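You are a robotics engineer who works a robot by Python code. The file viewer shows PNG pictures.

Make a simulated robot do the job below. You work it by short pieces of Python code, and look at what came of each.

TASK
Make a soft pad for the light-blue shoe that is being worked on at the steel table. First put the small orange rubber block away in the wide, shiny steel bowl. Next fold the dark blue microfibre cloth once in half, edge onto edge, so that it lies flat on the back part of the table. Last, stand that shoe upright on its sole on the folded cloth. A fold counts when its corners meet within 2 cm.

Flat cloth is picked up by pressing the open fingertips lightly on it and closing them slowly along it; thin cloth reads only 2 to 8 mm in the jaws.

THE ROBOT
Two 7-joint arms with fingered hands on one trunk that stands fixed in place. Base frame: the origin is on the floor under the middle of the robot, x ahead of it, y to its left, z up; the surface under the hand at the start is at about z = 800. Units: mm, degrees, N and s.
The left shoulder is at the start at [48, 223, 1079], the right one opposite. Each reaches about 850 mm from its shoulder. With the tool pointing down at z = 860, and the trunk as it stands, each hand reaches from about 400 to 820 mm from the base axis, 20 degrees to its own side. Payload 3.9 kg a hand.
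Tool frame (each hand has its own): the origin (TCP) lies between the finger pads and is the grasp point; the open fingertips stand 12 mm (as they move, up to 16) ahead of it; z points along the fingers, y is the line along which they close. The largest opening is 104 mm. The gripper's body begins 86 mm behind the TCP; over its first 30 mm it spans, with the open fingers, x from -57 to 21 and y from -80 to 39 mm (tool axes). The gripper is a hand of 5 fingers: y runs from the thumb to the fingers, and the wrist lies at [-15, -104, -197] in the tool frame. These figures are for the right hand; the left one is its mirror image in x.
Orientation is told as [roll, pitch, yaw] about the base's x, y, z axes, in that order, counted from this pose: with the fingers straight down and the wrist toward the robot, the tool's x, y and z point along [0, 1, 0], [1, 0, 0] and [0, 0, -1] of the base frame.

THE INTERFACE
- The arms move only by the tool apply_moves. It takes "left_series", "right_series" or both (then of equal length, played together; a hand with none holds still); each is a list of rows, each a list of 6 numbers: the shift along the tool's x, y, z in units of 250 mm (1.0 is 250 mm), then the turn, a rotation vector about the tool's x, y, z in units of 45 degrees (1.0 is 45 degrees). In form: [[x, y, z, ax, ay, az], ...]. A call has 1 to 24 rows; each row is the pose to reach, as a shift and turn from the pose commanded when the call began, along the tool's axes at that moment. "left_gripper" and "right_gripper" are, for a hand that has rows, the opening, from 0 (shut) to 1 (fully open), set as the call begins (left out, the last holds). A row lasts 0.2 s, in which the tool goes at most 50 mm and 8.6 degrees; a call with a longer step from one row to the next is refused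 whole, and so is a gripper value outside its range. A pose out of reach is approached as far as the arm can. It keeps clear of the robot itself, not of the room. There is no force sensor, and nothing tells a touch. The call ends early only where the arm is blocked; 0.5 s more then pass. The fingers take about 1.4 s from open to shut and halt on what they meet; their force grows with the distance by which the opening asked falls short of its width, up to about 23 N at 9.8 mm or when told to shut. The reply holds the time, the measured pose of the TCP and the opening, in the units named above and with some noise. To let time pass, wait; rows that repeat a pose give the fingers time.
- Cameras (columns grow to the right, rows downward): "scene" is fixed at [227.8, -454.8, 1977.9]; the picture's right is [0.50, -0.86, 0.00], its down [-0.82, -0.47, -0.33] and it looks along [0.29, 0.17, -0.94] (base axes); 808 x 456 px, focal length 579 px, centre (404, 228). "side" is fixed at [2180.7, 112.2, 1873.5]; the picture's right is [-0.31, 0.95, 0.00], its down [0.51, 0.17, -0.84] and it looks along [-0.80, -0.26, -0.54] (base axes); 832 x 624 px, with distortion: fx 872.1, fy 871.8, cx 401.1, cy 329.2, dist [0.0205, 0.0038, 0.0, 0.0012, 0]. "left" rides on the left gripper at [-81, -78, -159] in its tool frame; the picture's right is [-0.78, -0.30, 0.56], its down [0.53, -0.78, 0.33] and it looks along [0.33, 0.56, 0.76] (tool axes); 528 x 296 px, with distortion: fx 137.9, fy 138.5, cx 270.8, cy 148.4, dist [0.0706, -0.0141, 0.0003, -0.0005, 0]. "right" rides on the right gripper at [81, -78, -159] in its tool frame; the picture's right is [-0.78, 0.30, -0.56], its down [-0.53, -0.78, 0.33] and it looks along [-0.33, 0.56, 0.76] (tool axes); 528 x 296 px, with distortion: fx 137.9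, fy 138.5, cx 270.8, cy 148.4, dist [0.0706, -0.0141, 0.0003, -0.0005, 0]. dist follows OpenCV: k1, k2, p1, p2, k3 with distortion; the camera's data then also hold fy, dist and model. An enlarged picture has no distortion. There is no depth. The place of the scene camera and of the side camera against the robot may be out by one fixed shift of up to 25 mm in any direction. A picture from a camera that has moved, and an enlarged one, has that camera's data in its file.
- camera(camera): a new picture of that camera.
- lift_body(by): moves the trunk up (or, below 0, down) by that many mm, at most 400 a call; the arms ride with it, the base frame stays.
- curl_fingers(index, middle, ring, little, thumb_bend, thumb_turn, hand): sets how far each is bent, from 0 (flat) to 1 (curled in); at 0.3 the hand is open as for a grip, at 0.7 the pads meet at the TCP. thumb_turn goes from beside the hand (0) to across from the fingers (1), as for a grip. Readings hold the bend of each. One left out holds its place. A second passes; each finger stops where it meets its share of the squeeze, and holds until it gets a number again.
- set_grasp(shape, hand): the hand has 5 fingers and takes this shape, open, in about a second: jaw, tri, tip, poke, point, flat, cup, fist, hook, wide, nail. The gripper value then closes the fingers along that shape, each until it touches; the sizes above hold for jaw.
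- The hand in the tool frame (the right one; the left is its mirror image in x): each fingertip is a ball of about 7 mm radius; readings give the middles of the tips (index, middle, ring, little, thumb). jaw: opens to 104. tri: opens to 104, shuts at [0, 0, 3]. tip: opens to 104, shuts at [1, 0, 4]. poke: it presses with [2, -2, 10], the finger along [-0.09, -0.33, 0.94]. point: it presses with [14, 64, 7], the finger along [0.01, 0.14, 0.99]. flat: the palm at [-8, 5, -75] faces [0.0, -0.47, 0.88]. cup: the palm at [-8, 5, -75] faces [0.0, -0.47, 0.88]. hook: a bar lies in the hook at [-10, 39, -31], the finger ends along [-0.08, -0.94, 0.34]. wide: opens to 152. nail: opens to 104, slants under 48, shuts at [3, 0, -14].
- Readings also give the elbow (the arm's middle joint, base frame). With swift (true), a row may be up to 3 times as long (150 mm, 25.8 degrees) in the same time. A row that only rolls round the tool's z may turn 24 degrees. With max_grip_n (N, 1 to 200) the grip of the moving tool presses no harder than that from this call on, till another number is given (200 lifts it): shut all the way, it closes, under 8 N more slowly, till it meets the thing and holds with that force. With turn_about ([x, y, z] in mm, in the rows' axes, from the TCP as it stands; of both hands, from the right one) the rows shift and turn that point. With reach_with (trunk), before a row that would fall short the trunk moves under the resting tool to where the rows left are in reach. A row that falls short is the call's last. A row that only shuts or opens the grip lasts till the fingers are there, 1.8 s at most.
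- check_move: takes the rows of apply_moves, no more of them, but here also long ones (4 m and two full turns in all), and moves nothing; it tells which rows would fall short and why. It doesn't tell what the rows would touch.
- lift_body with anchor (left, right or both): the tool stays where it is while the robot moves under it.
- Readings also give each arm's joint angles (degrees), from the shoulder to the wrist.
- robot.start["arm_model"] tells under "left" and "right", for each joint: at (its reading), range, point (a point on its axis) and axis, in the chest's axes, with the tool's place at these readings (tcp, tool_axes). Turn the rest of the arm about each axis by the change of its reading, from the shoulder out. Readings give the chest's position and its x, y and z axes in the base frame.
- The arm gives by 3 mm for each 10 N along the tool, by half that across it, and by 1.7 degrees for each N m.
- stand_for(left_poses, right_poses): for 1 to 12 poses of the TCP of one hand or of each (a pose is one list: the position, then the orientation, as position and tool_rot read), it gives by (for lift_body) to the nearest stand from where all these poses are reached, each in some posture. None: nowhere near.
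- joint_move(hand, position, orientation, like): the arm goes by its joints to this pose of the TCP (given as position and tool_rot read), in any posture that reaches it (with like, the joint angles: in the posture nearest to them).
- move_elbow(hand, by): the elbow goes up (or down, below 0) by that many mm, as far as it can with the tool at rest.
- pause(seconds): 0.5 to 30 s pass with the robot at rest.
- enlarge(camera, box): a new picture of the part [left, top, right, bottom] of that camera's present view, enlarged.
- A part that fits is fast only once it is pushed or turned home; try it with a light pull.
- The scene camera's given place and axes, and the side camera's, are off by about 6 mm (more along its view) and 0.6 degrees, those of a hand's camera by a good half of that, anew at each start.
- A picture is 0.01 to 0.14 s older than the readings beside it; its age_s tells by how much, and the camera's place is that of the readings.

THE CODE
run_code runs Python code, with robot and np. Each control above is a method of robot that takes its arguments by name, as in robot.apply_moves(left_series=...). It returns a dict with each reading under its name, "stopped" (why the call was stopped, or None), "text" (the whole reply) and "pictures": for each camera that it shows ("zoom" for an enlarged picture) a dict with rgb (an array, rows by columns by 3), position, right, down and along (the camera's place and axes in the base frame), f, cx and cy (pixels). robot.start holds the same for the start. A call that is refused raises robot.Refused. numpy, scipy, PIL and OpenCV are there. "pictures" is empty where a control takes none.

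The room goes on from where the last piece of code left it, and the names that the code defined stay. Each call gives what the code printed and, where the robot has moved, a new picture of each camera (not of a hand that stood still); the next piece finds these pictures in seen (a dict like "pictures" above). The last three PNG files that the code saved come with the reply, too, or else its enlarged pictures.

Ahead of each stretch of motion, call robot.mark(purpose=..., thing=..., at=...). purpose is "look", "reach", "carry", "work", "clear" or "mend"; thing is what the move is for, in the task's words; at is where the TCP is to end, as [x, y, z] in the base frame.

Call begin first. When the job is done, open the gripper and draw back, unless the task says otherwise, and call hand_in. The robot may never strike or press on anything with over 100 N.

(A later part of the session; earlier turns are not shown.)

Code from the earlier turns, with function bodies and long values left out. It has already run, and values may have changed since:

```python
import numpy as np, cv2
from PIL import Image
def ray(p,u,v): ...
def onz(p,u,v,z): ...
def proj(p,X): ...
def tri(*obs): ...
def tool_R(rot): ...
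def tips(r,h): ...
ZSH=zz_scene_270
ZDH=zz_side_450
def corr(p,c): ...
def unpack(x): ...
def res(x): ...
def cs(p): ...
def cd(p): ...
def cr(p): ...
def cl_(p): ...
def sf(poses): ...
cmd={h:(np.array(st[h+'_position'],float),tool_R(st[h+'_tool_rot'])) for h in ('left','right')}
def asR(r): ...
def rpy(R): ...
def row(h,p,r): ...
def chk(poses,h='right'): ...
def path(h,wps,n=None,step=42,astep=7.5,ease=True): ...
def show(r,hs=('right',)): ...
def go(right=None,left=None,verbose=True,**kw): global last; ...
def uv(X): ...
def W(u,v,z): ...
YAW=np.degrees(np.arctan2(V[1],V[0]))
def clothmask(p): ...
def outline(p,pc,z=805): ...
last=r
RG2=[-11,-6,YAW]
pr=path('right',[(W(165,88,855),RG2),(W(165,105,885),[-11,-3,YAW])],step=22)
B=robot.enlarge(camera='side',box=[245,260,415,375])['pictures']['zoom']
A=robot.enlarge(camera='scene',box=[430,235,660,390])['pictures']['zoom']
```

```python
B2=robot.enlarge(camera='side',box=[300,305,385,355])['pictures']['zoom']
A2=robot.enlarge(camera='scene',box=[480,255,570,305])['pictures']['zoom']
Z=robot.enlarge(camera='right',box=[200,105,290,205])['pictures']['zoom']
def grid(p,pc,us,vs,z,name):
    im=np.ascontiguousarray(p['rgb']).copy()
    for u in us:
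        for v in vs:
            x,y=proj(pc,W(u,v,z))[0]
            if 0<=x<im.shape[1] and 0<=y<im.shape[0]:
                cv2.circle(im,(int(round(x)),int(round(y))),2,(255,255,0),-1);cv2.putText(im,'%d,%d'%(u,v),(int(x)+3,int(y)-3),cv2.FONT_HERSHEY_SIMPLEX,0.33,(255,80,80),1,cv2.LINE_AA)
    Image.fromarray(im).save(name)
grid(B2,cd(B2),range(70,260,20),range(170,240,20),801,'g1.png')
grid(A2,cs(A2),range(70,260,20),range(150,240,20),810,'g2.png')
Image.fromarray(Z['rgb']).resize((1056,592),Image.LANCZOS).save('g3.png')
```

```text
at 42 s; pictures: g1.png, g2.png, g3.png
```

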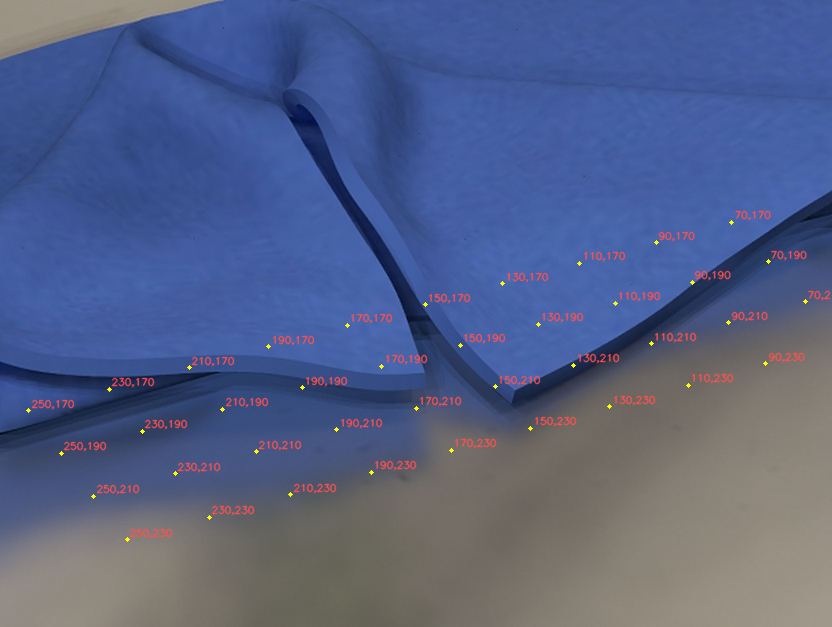

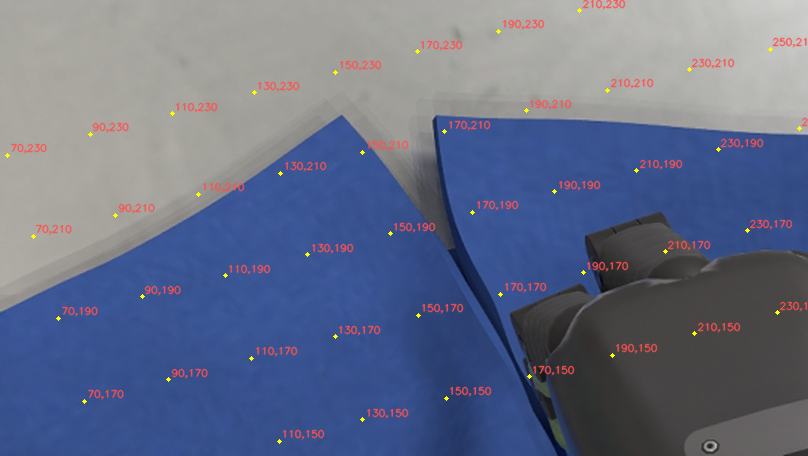

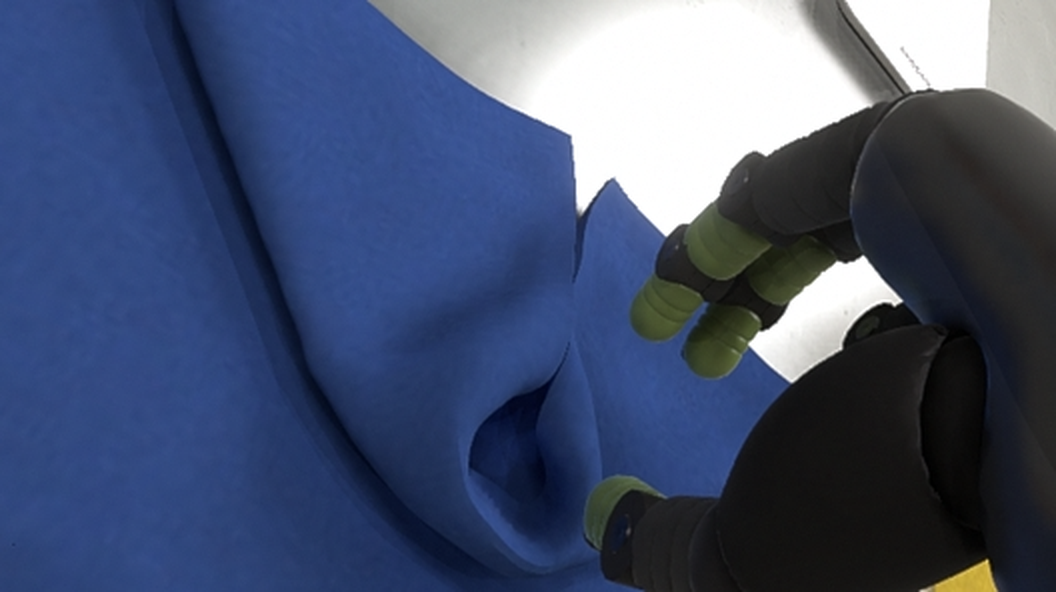

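```python
RN=[0,2.5,3.6]
robot.mark(purpose='reach',thing='near corner of the dark blue microfibre cloth',at=[float(a) for a in W(137,210,811)])
pr=path('right',[(W(142,195,862),[-2,2,10]),(W(137,210,836),RN),(W(137,210,822),RN)],step=30)
print(len(pr),chk(pr+[(W(137,210,811),RN),(W(80,130,900),RN),(W(20,45,822),[0,-10,8])])[:100])
r=go(right=pr,right_gripper=0.37)
print(uv(np.array(r['right_position'])));print(uv(tips(r,'right')))
B2=robot.enlarge(camera='side',box=[305,300,390,355])['pictures']['zoom']
Z=robot.enlarge(camera='right',box=[225,125,315,215])['pictures']['zoom']
```

```text
7 every row is in reach
right fingertips at the last pose, as now bent (base frame): [[469.0, -511.0, 
t 43.5 stopped None
right pos [645.9, -490.7, 821.2] rot [0.3, 2.5, 3.3] w 37.2 | cmd [ 646.8  -491.75  822.  ] [-0.   2.5  3.6]
  bend [0.55, 0.55, 0.95, 0.96, 0.56, 1.0] joints [121.2, 64.7, -99.9, 68.7, 94.5, -60.3, 0.4] elbow [246.8, -512.1, 998.0]
[[135.62 210.09 821.2 ]]
[[146.74 234.64 815.71]
 [158.72 223.87 815.84]
 [150.89 190.21 876.84]
 [160.63 181.25 883.29]
 [118.26 190.33 819.35]]
at 44 s; pictures: scene, right, side, 194_zoom.png, 195_zoom.png
```

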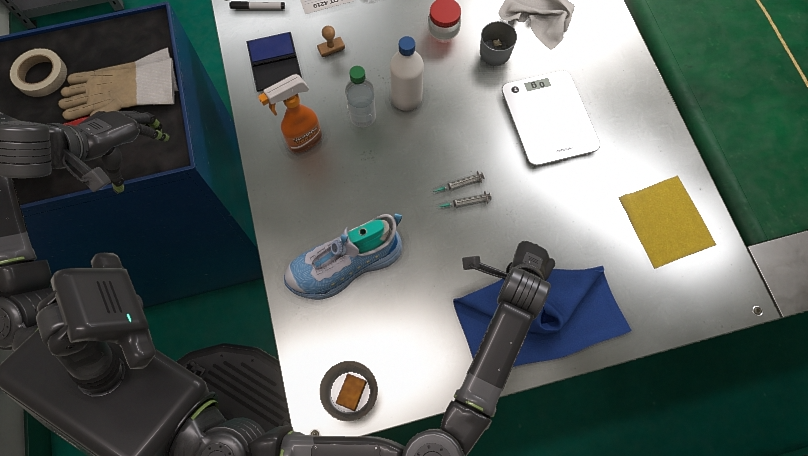

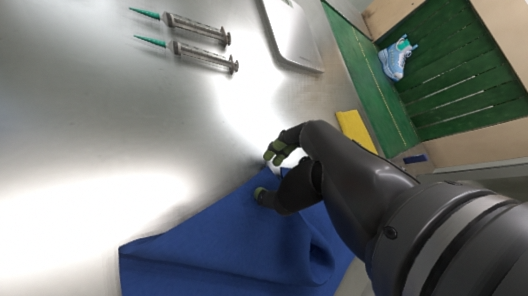

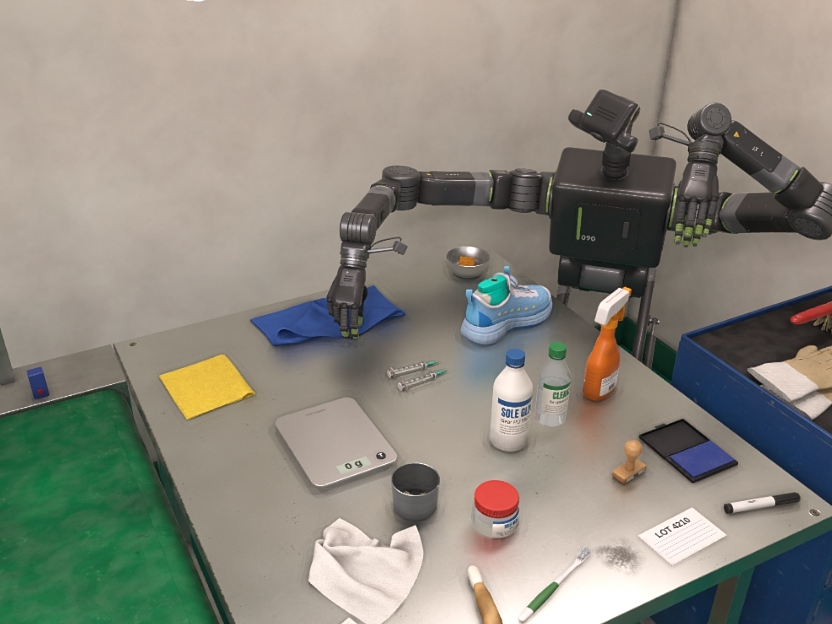

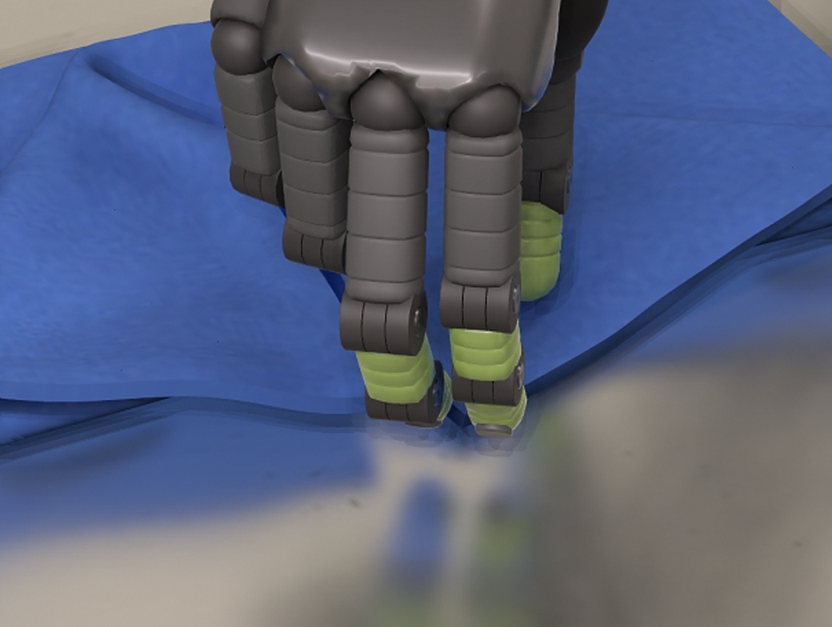

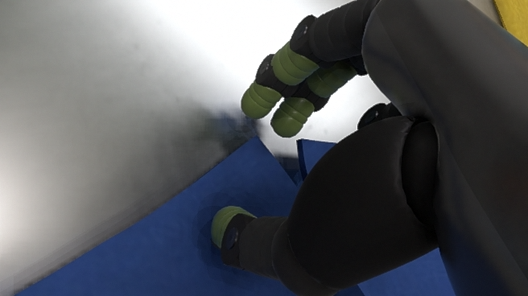

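```python
print('tip by hand cam',uv(onz(cr(Z),257,138,805)),uv(onz(cr(Z),297,140,812)))
r=go(right=[(W(139,210,815),tool_R(RN)),(W(139,210,811.5),tool_R(RN))])
print(uv(np.array(r['right_position'])));print(uv(tips(r,'right')))
robot.mark(purpose='work',thing='near corner of the dark blue microfibre cloth',at=[float(a) for a in W(139,210,811.5)])
r=go(right=[cmd['right']],right_gripper=0.16)
print(uv(np.array(r['right_position'])));print(uv(tips(r,'right')))
B2=robot.enlarge(camera='side',box=[305,300,390,355])['pictures']['zoom']
Z=robot.enlarge(camera='right',box=[225,125,315,215])['pictures']['zoom']
```

```text
tip by hand cam [[152.05 218.03 805.  ]] [[169.07 212.12 812.  ]]
t 44.2 stopped None
right pos [647.5, -491.3, 813.8] rot [0.3, 2.4, 3.3] w 37.7 | cmd [ 648.2  -493.17  811.5 ] [0.  2.5 3.6]
  bend [0.55, 0.55, 0.95, 0.96, 0.56, 1.0] joints [119.9, 64.6, -99.7, 68.2, 94.7, -59.2, -0.1] elbow [250.9, -509.5, 995.3]
[[137.17 210.81 813.8 ]]
[[148.3  235.36 808.36]
 [160.28 224.6  808.48]
 [152.38 190.86 869.43]
 [162.11 181.88 875.88]
 [119.82 191.05 811.9 ]]
t 45.2 stopped None
right pos [647.5, -490.9, 814.1] rot [0.2, 2.6, 3.3] w 19.2 | cmd [ 648.2  -493.17  811.5 ] [0.  2.5 3.6]
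  bend [0.64, 0.63, 0.95, 0.96, 0.62, 1.0] joints [120.0, 64.4, -99.7, 68.0, 94.7, -59.5, -0.1] elbow [250.7, -509.7, 996.0]
[[136.89 211.09 814.1 ]]
[[140.22 228.26 809.24]
 [154.48 217.07 809.03]
 [152.15 191.35 869.79]
 [161.89 182.4  876.26]
 [123.74 194.46 810.65]]
at 46 s; pictures: scene, right, side, 199_zoom.png, 200_zoom.png
```

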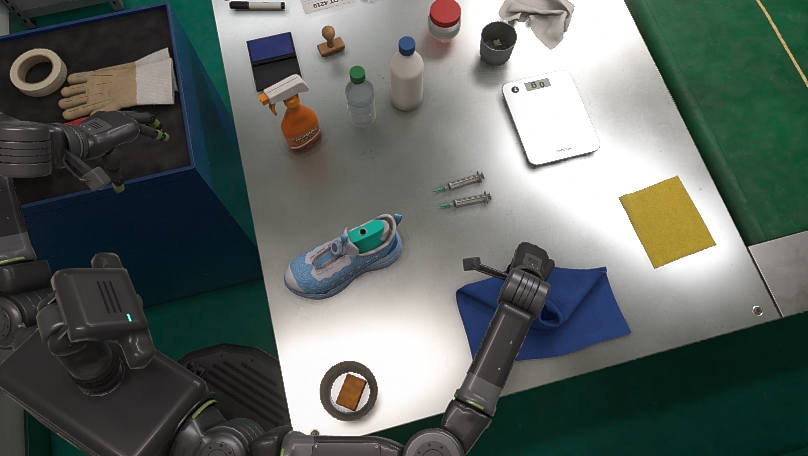

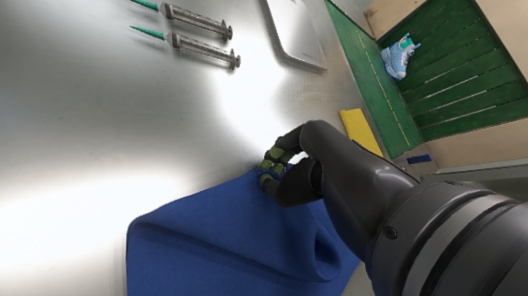

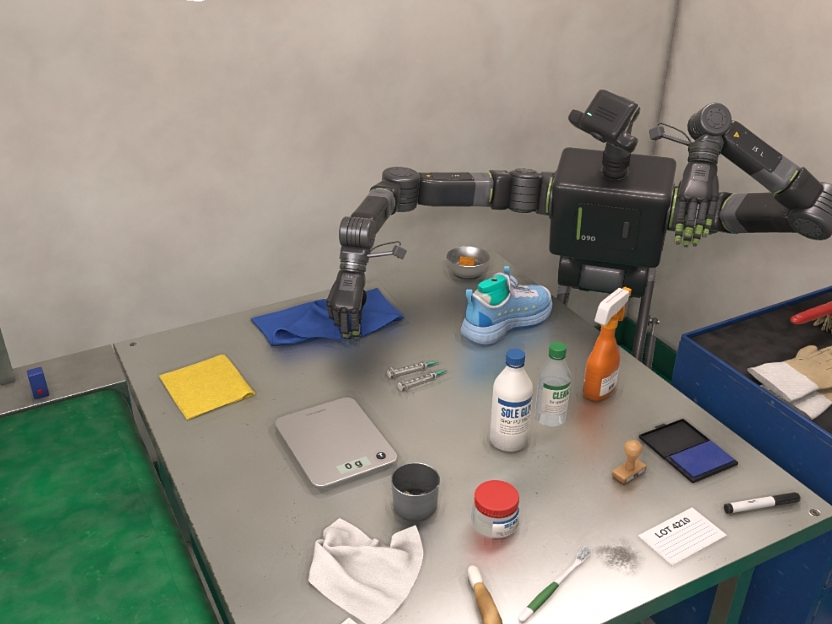

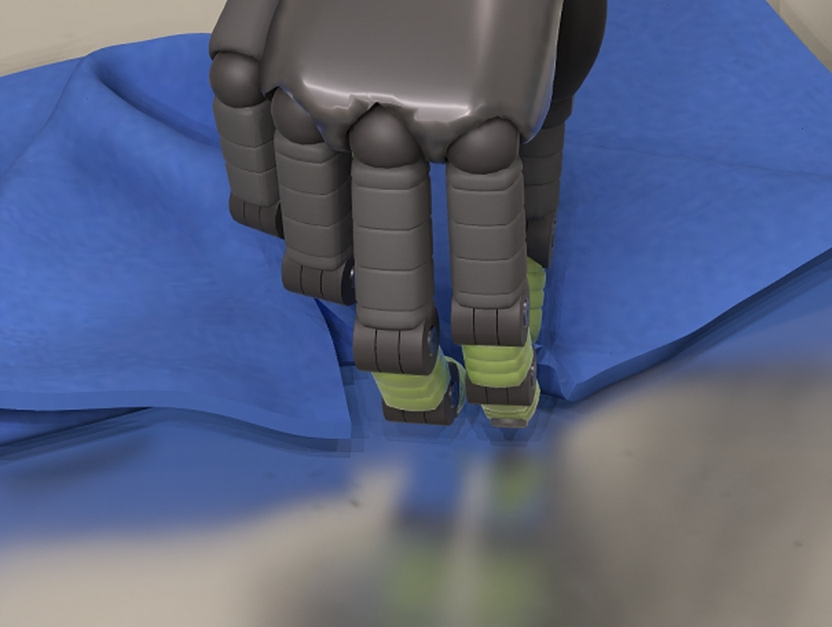

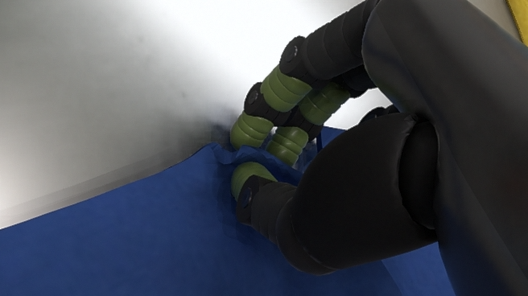

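```python
r=go(right=[cmd['right']],right_gripper=0.0)
pr=path('right',[(W(134,205,830),RN),(W(118,186,868),[0,0,5])],step=18)
r=go(right=pr)
B=robot.enlarge(camera='side',box=[245,250,415,375])['pictures']['zoom']
Z=robot.enlarge(camera='right',box=[225,125,315,215])['pictures']['zoom']
A=robot.enlarge(camera='scene',box=[430,235,660,390])['pictures']['zoom']
```

```text
t 46.5 stopped None
right pos [648.0, -491.5, 811.4] rot [0.3, 2.5, 3.4] w 7.2 | cmd [ 648.2  -493.17  811.5 ] [0.  2.5 3.6]
  bend [0.7, 0.7, 1.0, 1.0, 0.67, 1.0] joints [119.8, 64.7, -99.8, 68.4, 94.6, -59.1, 0.0] elbow [247.5, -512.5, 996.0]
t 48.0 stopped None
right pos [615.4, -495.0, 869.7] rot [0.3, 0.3, 4.8] w 1.2 | cmd [ 616.37 -495.05  868.  ] [0. 0. 5.]
  bend [0.69, 0.72, 1.0, 1.0, 0.69, 1.0] joints [125.5, 70.4, -96.0, 75.7, 93.1, -65.6, 0.6] elbow [215.2, -524.9, 1001.4]
at 49 s; pictures: scene, right, side, 204_zoom.png, 205_zoom.png, 206_zoom.png
```

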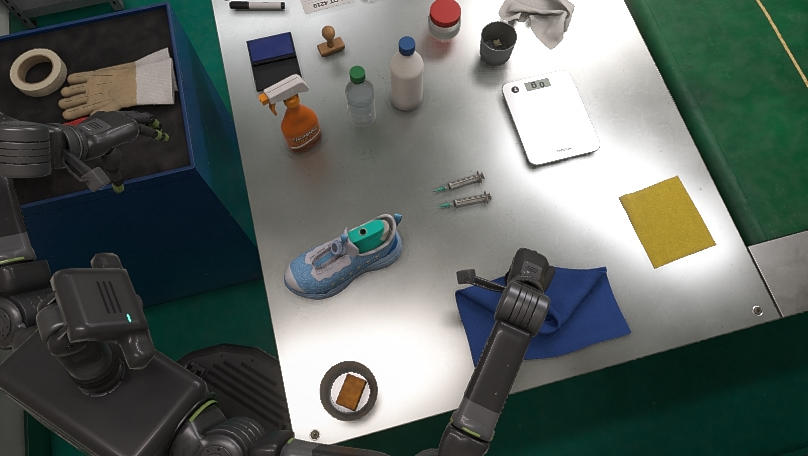

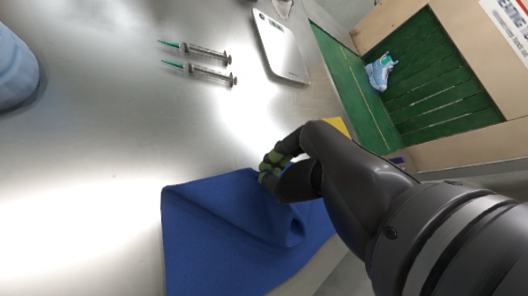

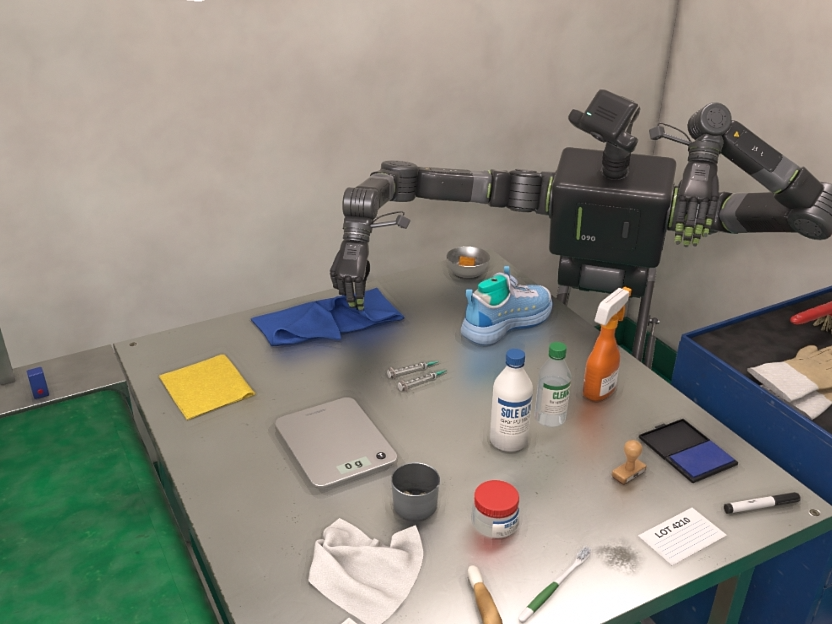

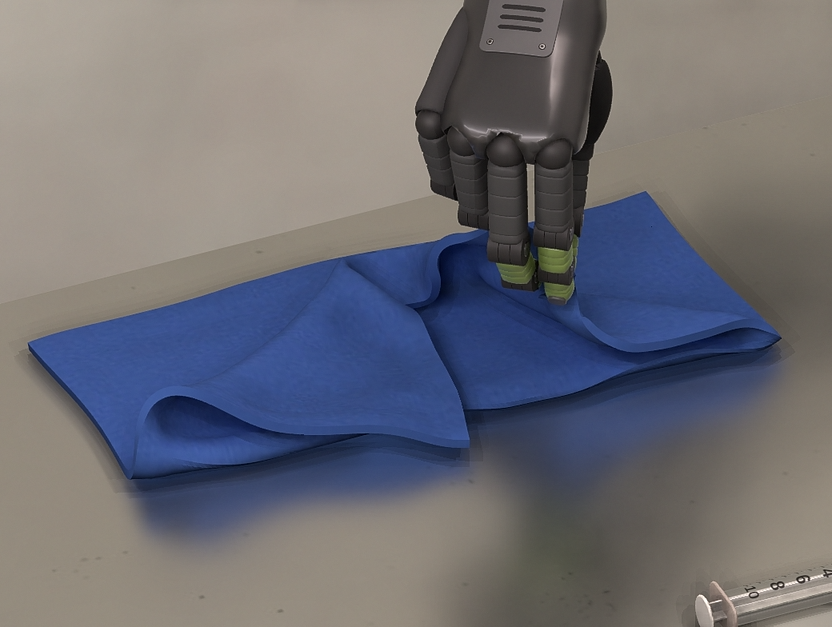

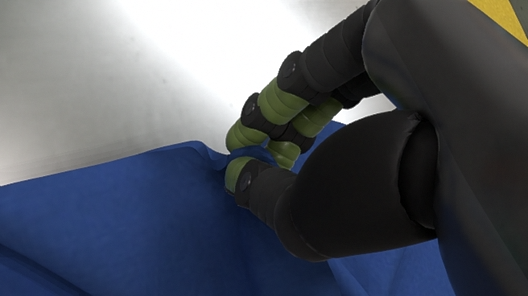

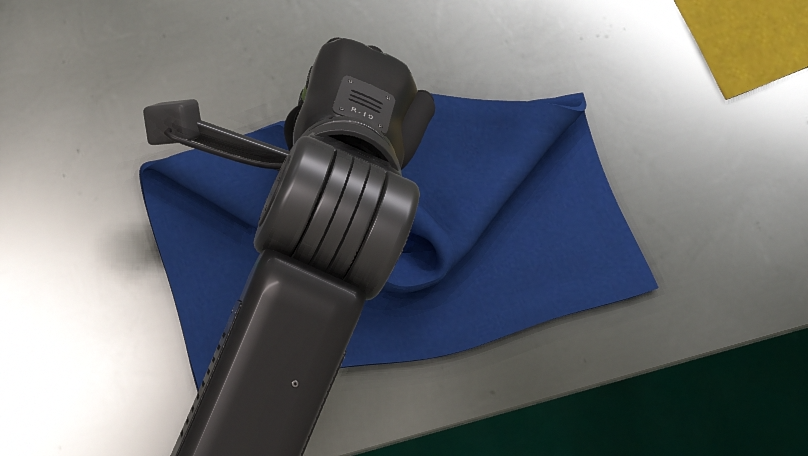

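```python
bn=uv(onz(cd(B),646,192,806))[0];print('botNear',bn)
print('foldNear',uv(tri((cs(A),139,172),(cd(B),781,338))[0]),'botFar',uv(tri((cs(A),657,288),(cd(B),28,344))[0]))
robot.mark(purpose='work',thing='near corner of the dark blue microfibre cloth',at=[float(a) for a in W(bn[0]+18,bn[1]+18,824)])
RD=[0,-12,8]
pr=path('right',[(W(88,145,893),[0,-3,6]),(W(55,102,878),[0,-8,7]),(W(bn[0]+24,bn[1]+26,838),RD)],step=22)
print(len(pr),chk(pr)[:60])
r=go(right=pr)
B=robot.enlarge(camera='side',box=[300,255,420,345])['pictures']['zoom']
Z=robot.enlarge(camera='right',box=[150,70,350,270])['pictures']['zoom']
A=robot.enlarge(camera='scene',box=[430,235,660,390])['pictures']['zoom']
```

```text
botNear [  1.34  39.85 806.  ]
foldNear [[  5.89 199.44 807.65]] botFar [[326.82  33.54 804.42]]
9 every row is in reach
right fingertips at the last pose, as 
t 51.2 stopped None
right pos [466.0, -512.4, 835.9] rot [0.2, -11.8, 7.8] w 0.0 | cmd [ 465.74 -513.32  838.  ] [  0. -12.   8.]
  bend [0.67, 0.71, 1.0, 1.0, 0.69, 1.0] joints [129.1, 105.5, -96.0, 108.7, 93.3, -57.1, -4.9] elbow [33.2, -542.6, 929.6]
at 51 s; pictures: scene, right, side, 210_zoom.png, 211_zoom.png, 212_zoom.png
```

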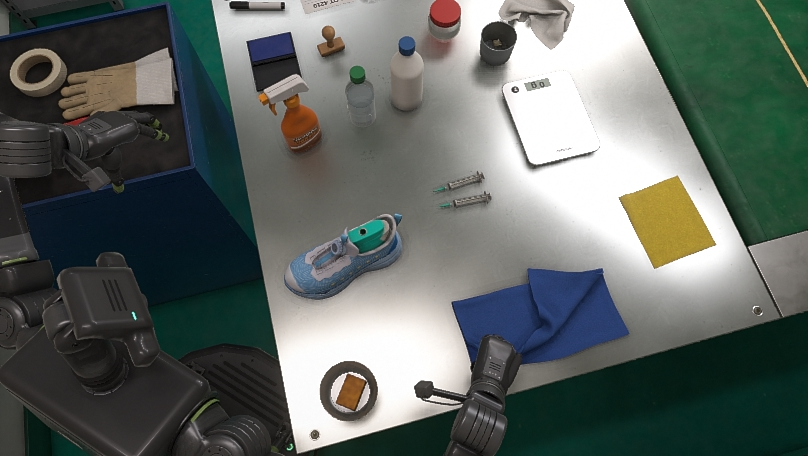

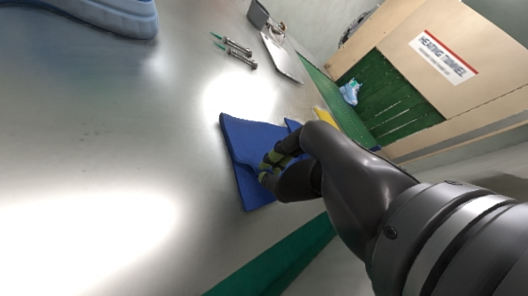

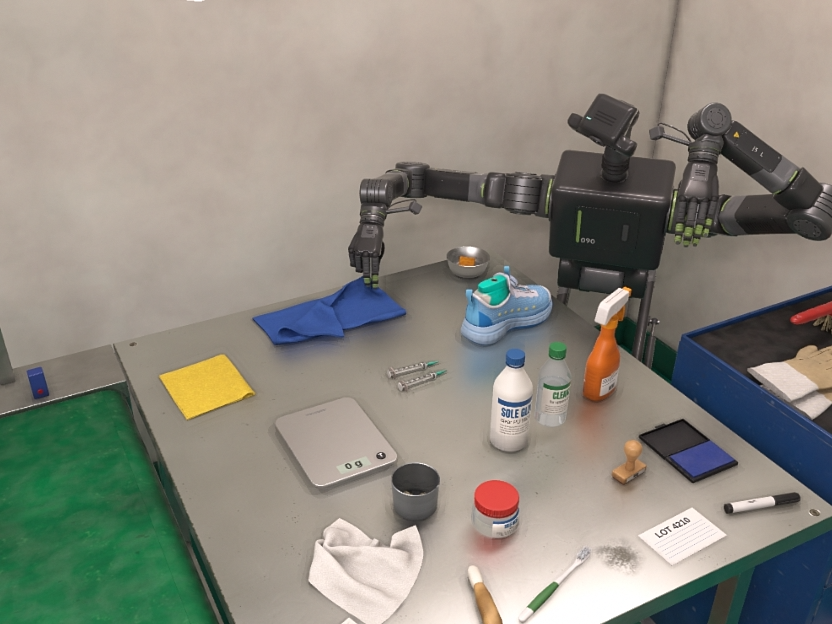

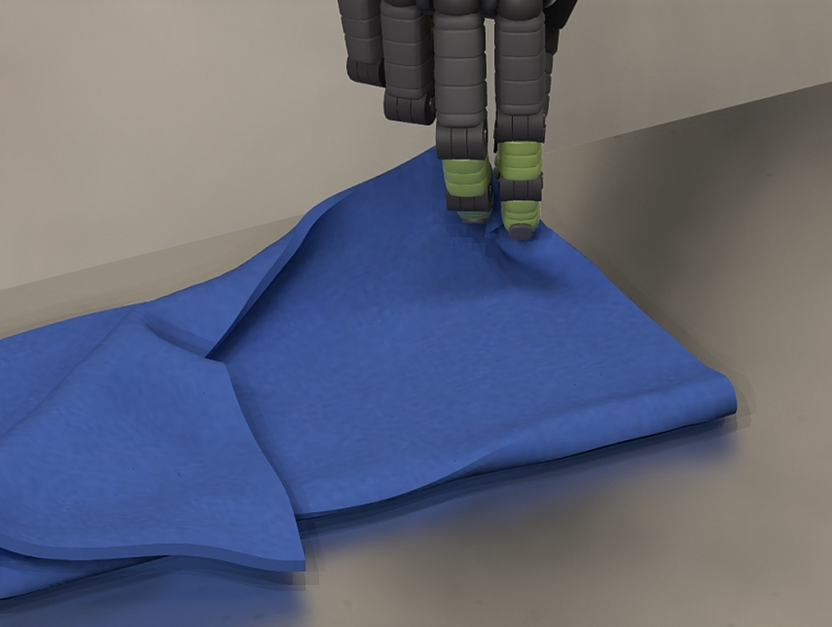

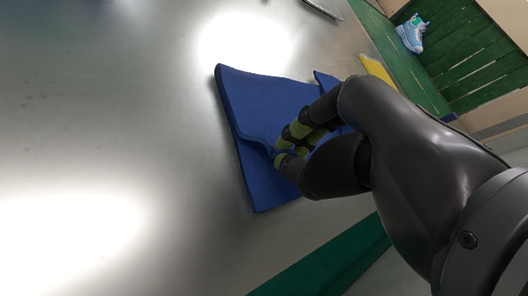

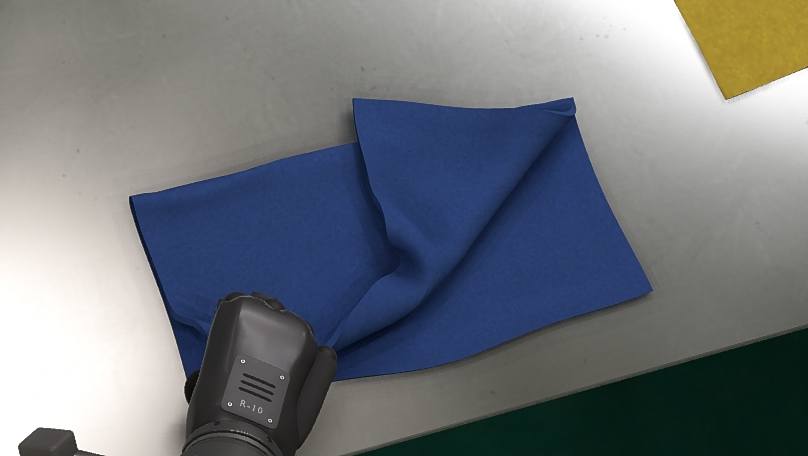

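```python
print('foldNear',uv(tri((cs(A),130,197),(cd(B),737,400))[0]),'botFar',uv(onz(cs(A),652,290,805)))
print('botNear',uv(onz(cr(Z),256,212,803)),'foldNear hand',uv(onz(cr(Z),216,66,808)))
print(uv(tips(last,'right')))
Z2=robot.enlarge(camera='right',box=[215,135,305,220])['pictures']['zoom']
B2=robot.enlarge(camera='side',box=[345,262,395,300])['pictures']['zoom']
```

```text
foldNear [[ -5.94 183.81 809.59]] botFar [[323.03  32.96 805.  ]]
botNear [[  0.24  29.02 803.  ]] foldNear hand [[ -6.08 184.35 808.  ]]
[[ 22.55  79.65 832.4 ]
 [ 34.13  64.23 833.45]
 [ 34.7   37.69 899.82]
 [ 43.66  28.28 903.4 ]
 [ 19.47  64.65 832.75]]
at 51 s; pictures: 214_zoom.png, 215_zoom.png
```

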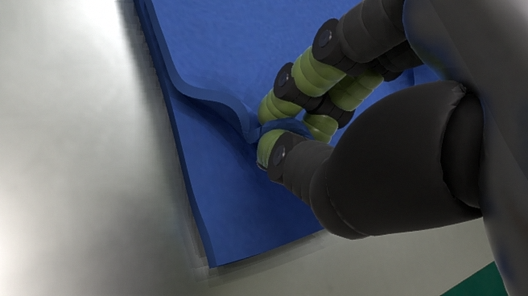

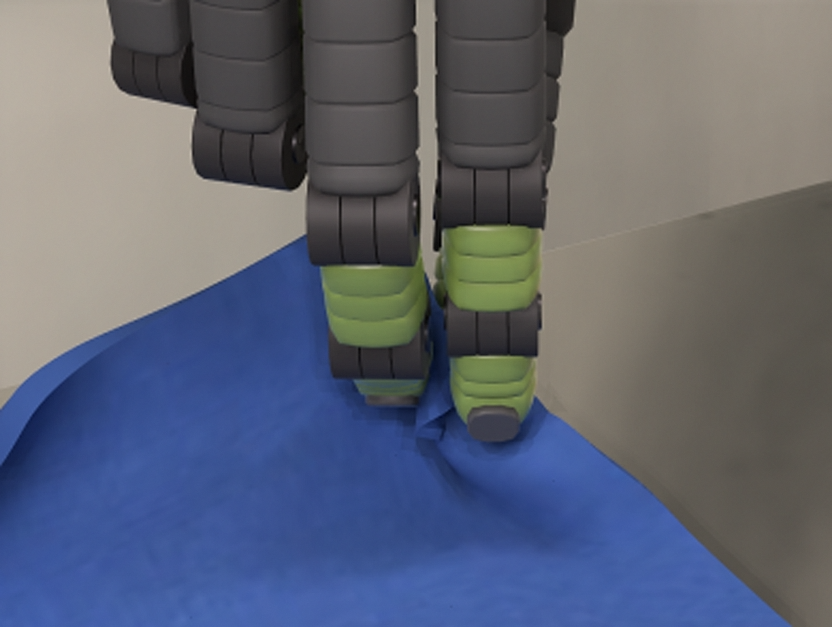

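```python
RD2=[0,-12,10]
r=go(right=[(W(23,63,830),tool_R(RD2)),(W(22,61,825),tool_R(RD2))],verbose=False)
robot.mark(purpose='clear',thing='near corner of the dark blue microfibre cloth',at=[float(a) for a in W(25,65,870)])
r=go(right=[cmd['right']],right_gripper=0.4)
B0=robot.enlarge(camera='side',box=[330,255,410,315])['pictures']['zoom']
Z0=robot.enlarge(camera='right',box=[205,125,315,230])['pictures']['zoom']
```

```text
t 53.4 stopped None
right pos [459.4, -513.5, 826.3] rot [0.3, -11.8, 9.8] w 42.9 | cmd [ 459.94 -514.35  825.  ] [  0. -12.  10.]
  bend [0.54, 0.54, 0.96, 0.96, 0.53, 1.0] joints [128.5, 106.8, -97.3, 108.5, 95.7, -55.5, -9.3] elbow [26.4, -542.4, 928.6]
at 53 s; pictures: scene, right, side, 218_zoom.png, 219_zoom.png
```

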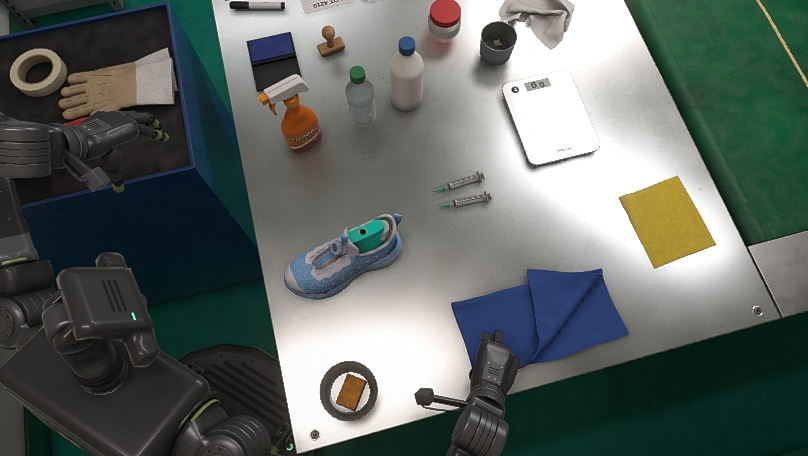

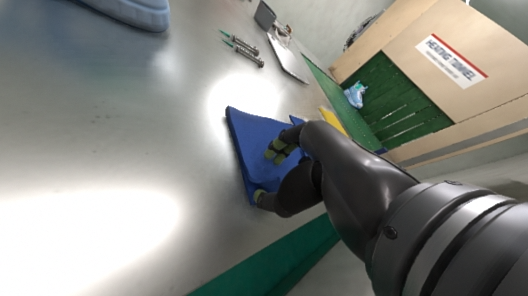

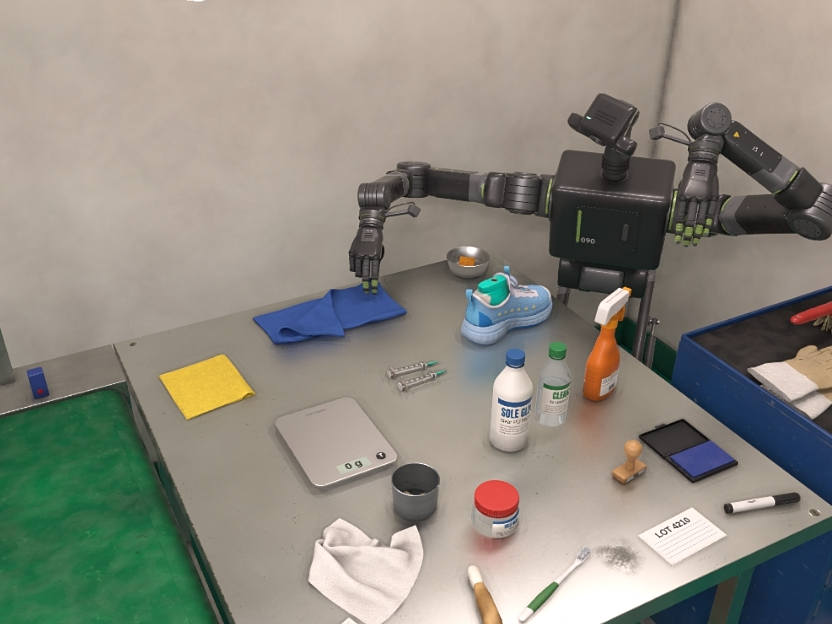

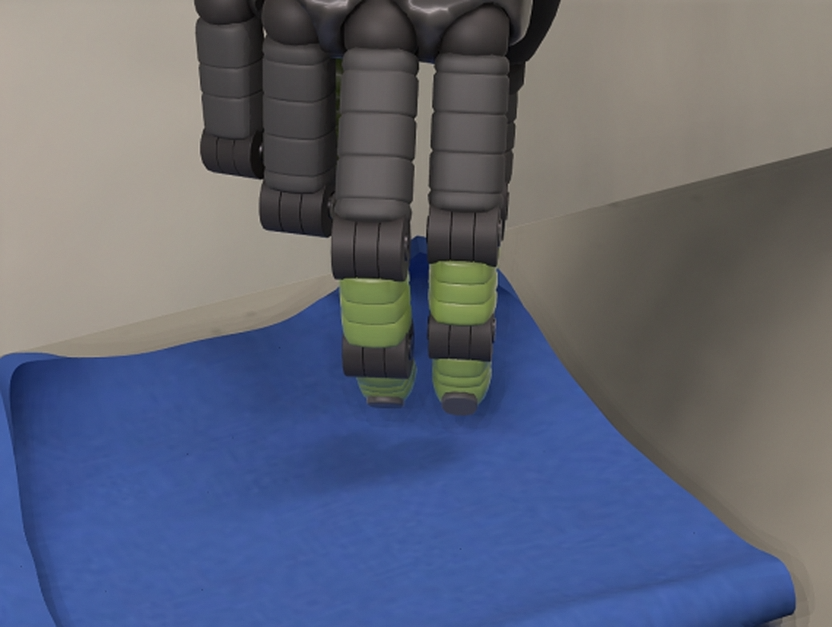

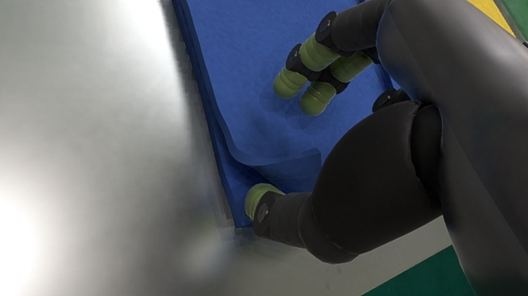

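```python
pr=path('right',[(W(10,45,833),RD2),(W(6,42,858),[0,-12,6]),(W(30,85,895),[0,-12,-8])],step=24)
r=go(right=pr)
B=robot.enlarge(camera='side',box=[245,260,415,375])['pictures']['zoom']
Z=robot.enlarge(camera='right',box=[170,90,330,260])['pictures']['zoom']
A=robot.enlarge(camera='scene',box=[430,235,660,390])['pictures']['zoom']
```

```text
t 55.0 stopped None
right pos [482.0, -502.1, 896.4] rot [0.3, -11.8, -8.0] w 42.9 | cmd [ 482.66 -503.21  895.  ] [  0. -12.  -8.]
  bend [0.54, 0.54, 0.95, 0.96, 0.53, 1.0] joints [125.7, 99.4, -84.0, 113.3, 78.5, -67.6, 23.2] elbow [63.2, -550.4, 949.4]
at 55 s; pictures: scene, right, side, 222_zoom.png, 223_zoom.png, 224_zoom.png
```

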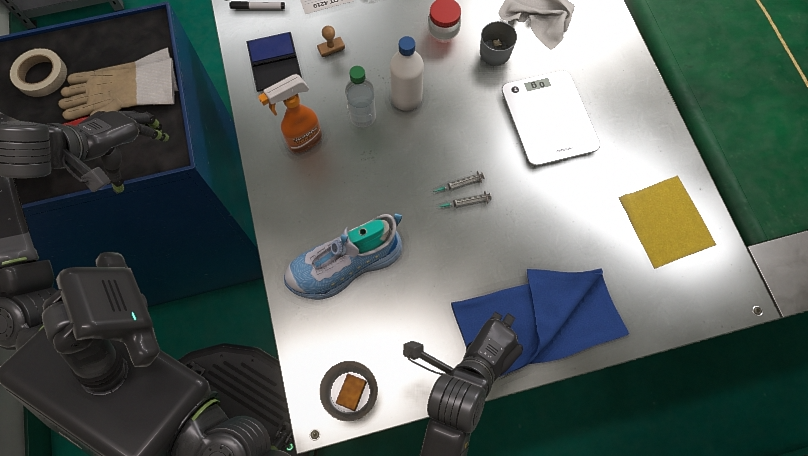

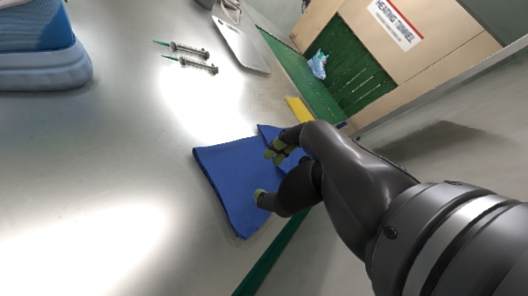

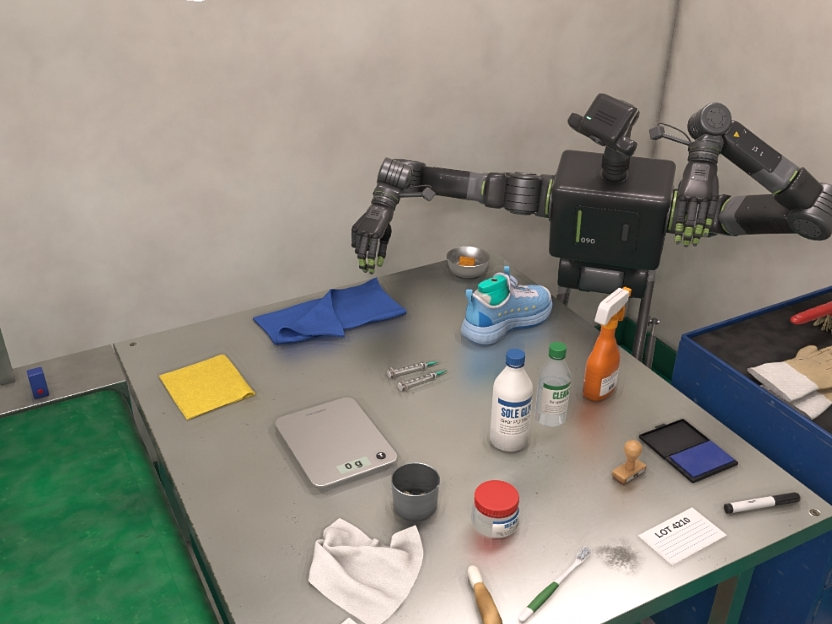

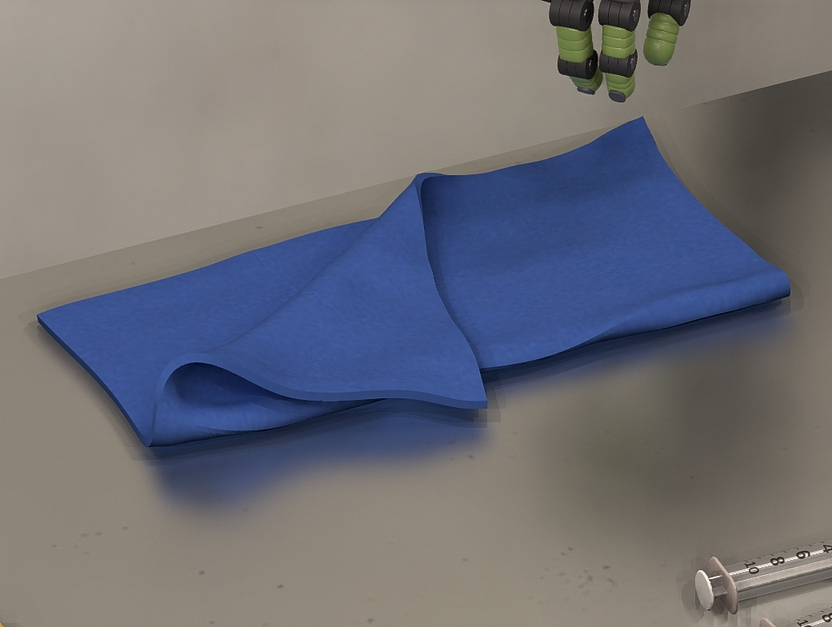

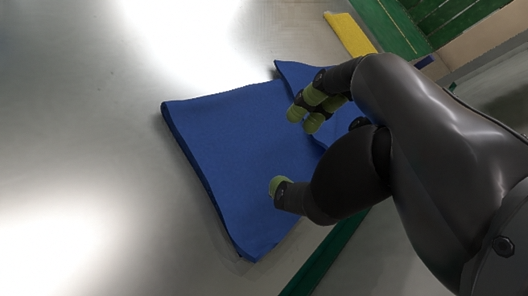

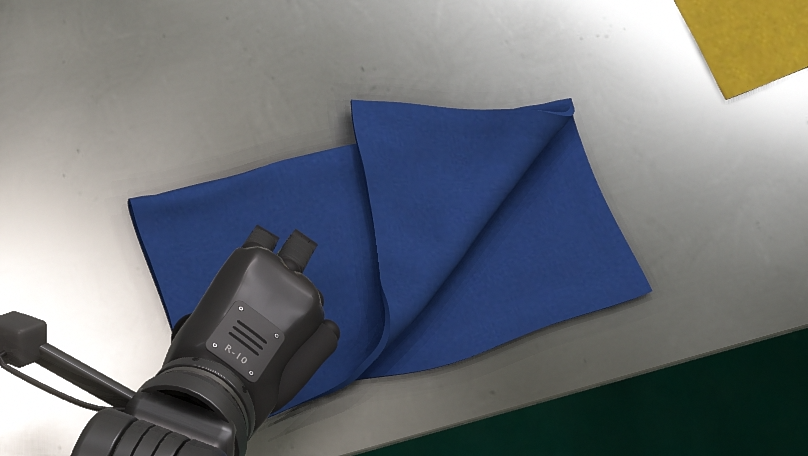

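```python
X,e=tri((cr(Z),253,262),(cd(B),642,117));print('topNear',uv(X),e,'botNear',uv(onz(cr(Z),240,257,802)))
X,e=tri((cs(A),352,100),(cd(B),486,402));print('topFar',uv(X),e, 'hand',uv(onz(cr(Z),274,61,X[2])))
X,e=tri((cs(A),651,290),(cd(B),37,316));print('botFar',uv(X),e)
print('fold at far ear',uv(onz(cs(A),355,144,808)),uv(onz(cd(B),482,371,801)),uv(onz(cd(B),360,403,801)),uv(onz(cd(B),150,446,801)))
B2=robot.enlarge(camera='side',box=[300,300,385,350])['pictures']['zoom']
A2=robot.enlarge(camera='scene',box=[490,258,580,308])['pictures']['zoom']
grid(B2,cd(B2),range(110,260,20),range(170,240,20),801,'g1.png')
grid(A2,cs(A2),range(110,260,20),range(150,240,20),812,'g2.png')
Z2=robot.enlarge(camera='right',box=[215,205,275,255])['pictures']['zoom']
Image.fromarray(Z2['rgb']).save('g3.png')
for rot in ([0,-20,-90],[0,-25,-85],[0,-25,-75]):
    print(rot,chk([(W(168,212,822),rot),(W(240,130,890),[0,-22,rot[2]+10]),(W(305,55,826),[0,-25,-70])])[:260])
```

```text
topNear [[ -5.77  22.38 824.42]] [0.6190333991902661, 0.619033399190098] botNear [[ -3.93  27.65 802.  ]]
topFar [[165.5  211.25 811.34]] [0.041223232143286, 0.04122323214330923] hand [[165.39 211.46 811.34]]
botFar [[322.15  33.25 804.9 ]] [0.2629114549926057, 0.2629114549925169]
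fold at far ear [[158.17 180.95 808.  ]] [[150.11 170.8  801.  ]] [[211.81 170.21 801.  ]] [[311.29 159.74 801.  ]]
[0, -20, -90] every row is in reach
right fingertips at the last pose, as now bent (base frame): [[671.0, -742.0, 833.0], [654.0, -748.0, 833.0], [620.0, -700.0, 873.0], [608.0, -701.0, 878.0], [645.0, -696.0, 810.0]]
[0, -25, -85] every row is in reach
right fingertips at the last pose, as now bent (base frame): [[671.0, -742.0, 833.0], [654.0, -748.0, 833.0], [620.0, -700.0, 873.0], [608.0, -701.0, 878.0], [645.0, -696.0, 810.0]]
[0, -25, -75] every row is in reach
right fingertips at the last pose, as now bent (base frame): [[671.0, -742.0, 833.0], [654.0, -748.0, 833.0], [620.0, -700.0, 873.0], [608.0, -701.0, 878.0], [645.0, -696.0, 810.0]]
at 55 s; pictures: scene, side, g1.png, g2.png, g3.png
```

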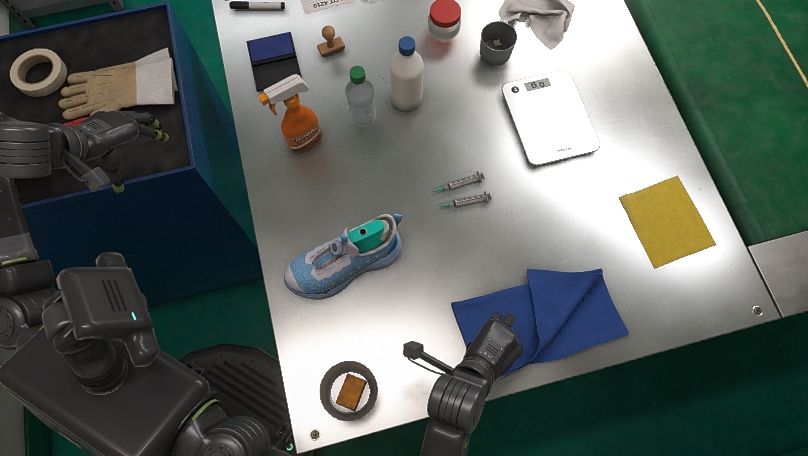

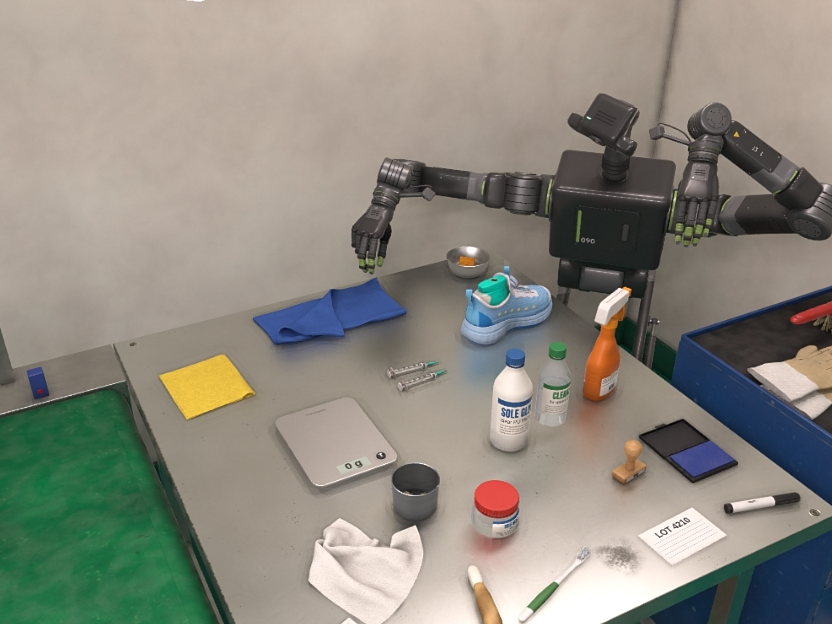

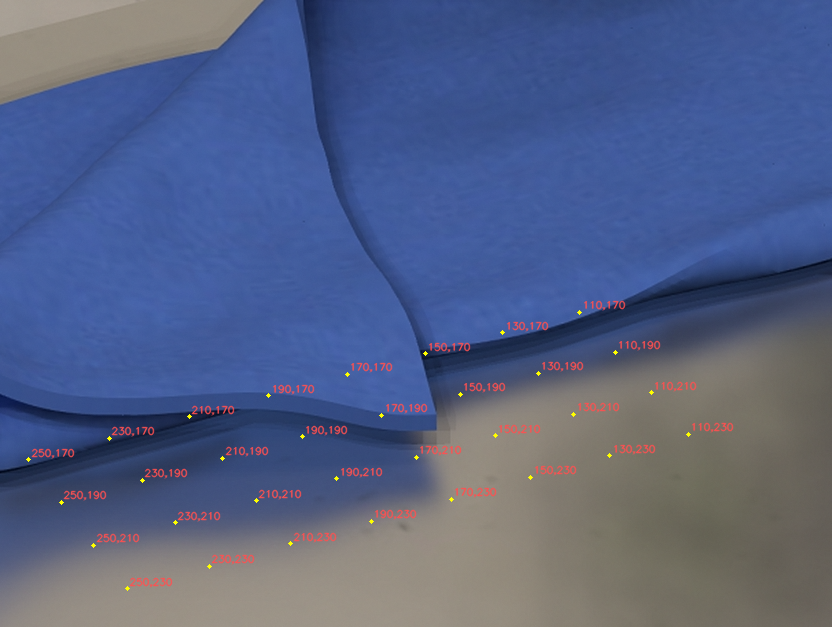

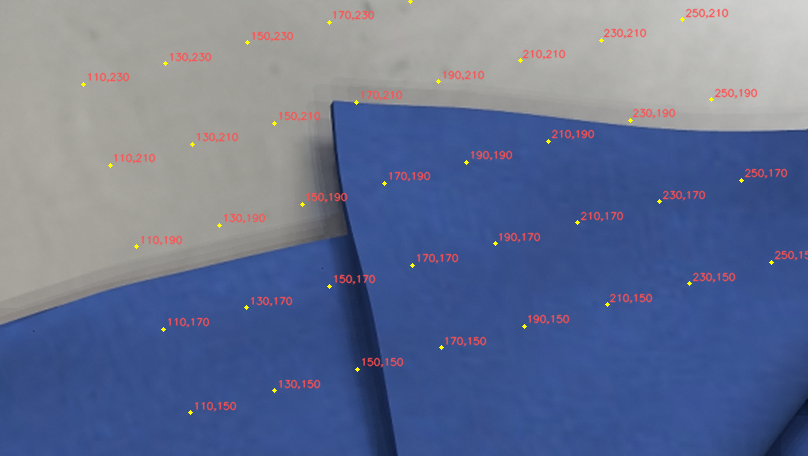

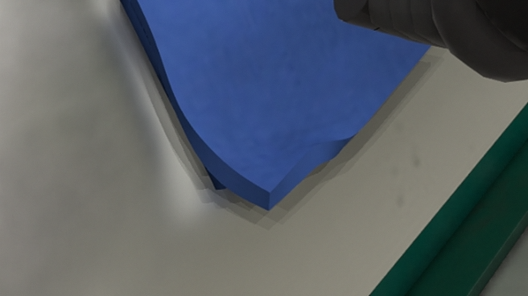

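```python
sh={}
for n,a,b in [('heeltab',(625,61),(160,217)),('hole',(478,131),(318,156)),('tonguetab',(400,146),(396,72)),('lastback',(556,95),(228,196))]:
    X,e=tri((cs(ZSH),*a),(cd(ZDH),*b));sh[n]=X;print(n,X,np.round(e,1))
RF=[0,-20,-90];Rf=tool_R(RF)
th=np.array([-0.3,-28.7,3.0])
def tcp_for_thumb(u,v,z,R=Rf,th=th): return W(u,v,z)-R@th
p_in=tcp_for_thumb(180,222,808.3);print(p_in,uv(p_in),'wrist',p_in+Rf@np.array([-15,-104,-197]))
pr=path('right',[(W(130,160,890),[0,-17,-55]),(p_in+[0,0,42],[0,-20,-87]),(p_in+[0,0,8],RF)],step=36)
print(len(pr),chk(pr+[(p_in,RF),(tcp_for_thumb(176,197,808),RF)]))
```

```text
heeltab [ 596.57 -243.74  937.04] [0.8 0.8]
hole [ 533.63 -201.95  934.5 ] [0.7 0.7]
tonguetab [ 504.19 -181.06  956.33] [1.1 1.1]
lastback [ 567.59 -225.    932.98] [2.1 2.1]
[ 685.82 -539.91  820.94] [[198.7  204.01 820.94]] wrist [ 670.82 -374.81  970.48]
12 every row is in reach
right fingertips at the last pose, as now bent (base frame): [[674.0, -582.0, 826.0], [656.0, -582.0, 826.0], [640.0, -529.0, 871.0], [629.0, -526.0, 876.0], [665.0, -528.0, 808.0]]
at 55 s; pictures: scene, side
```

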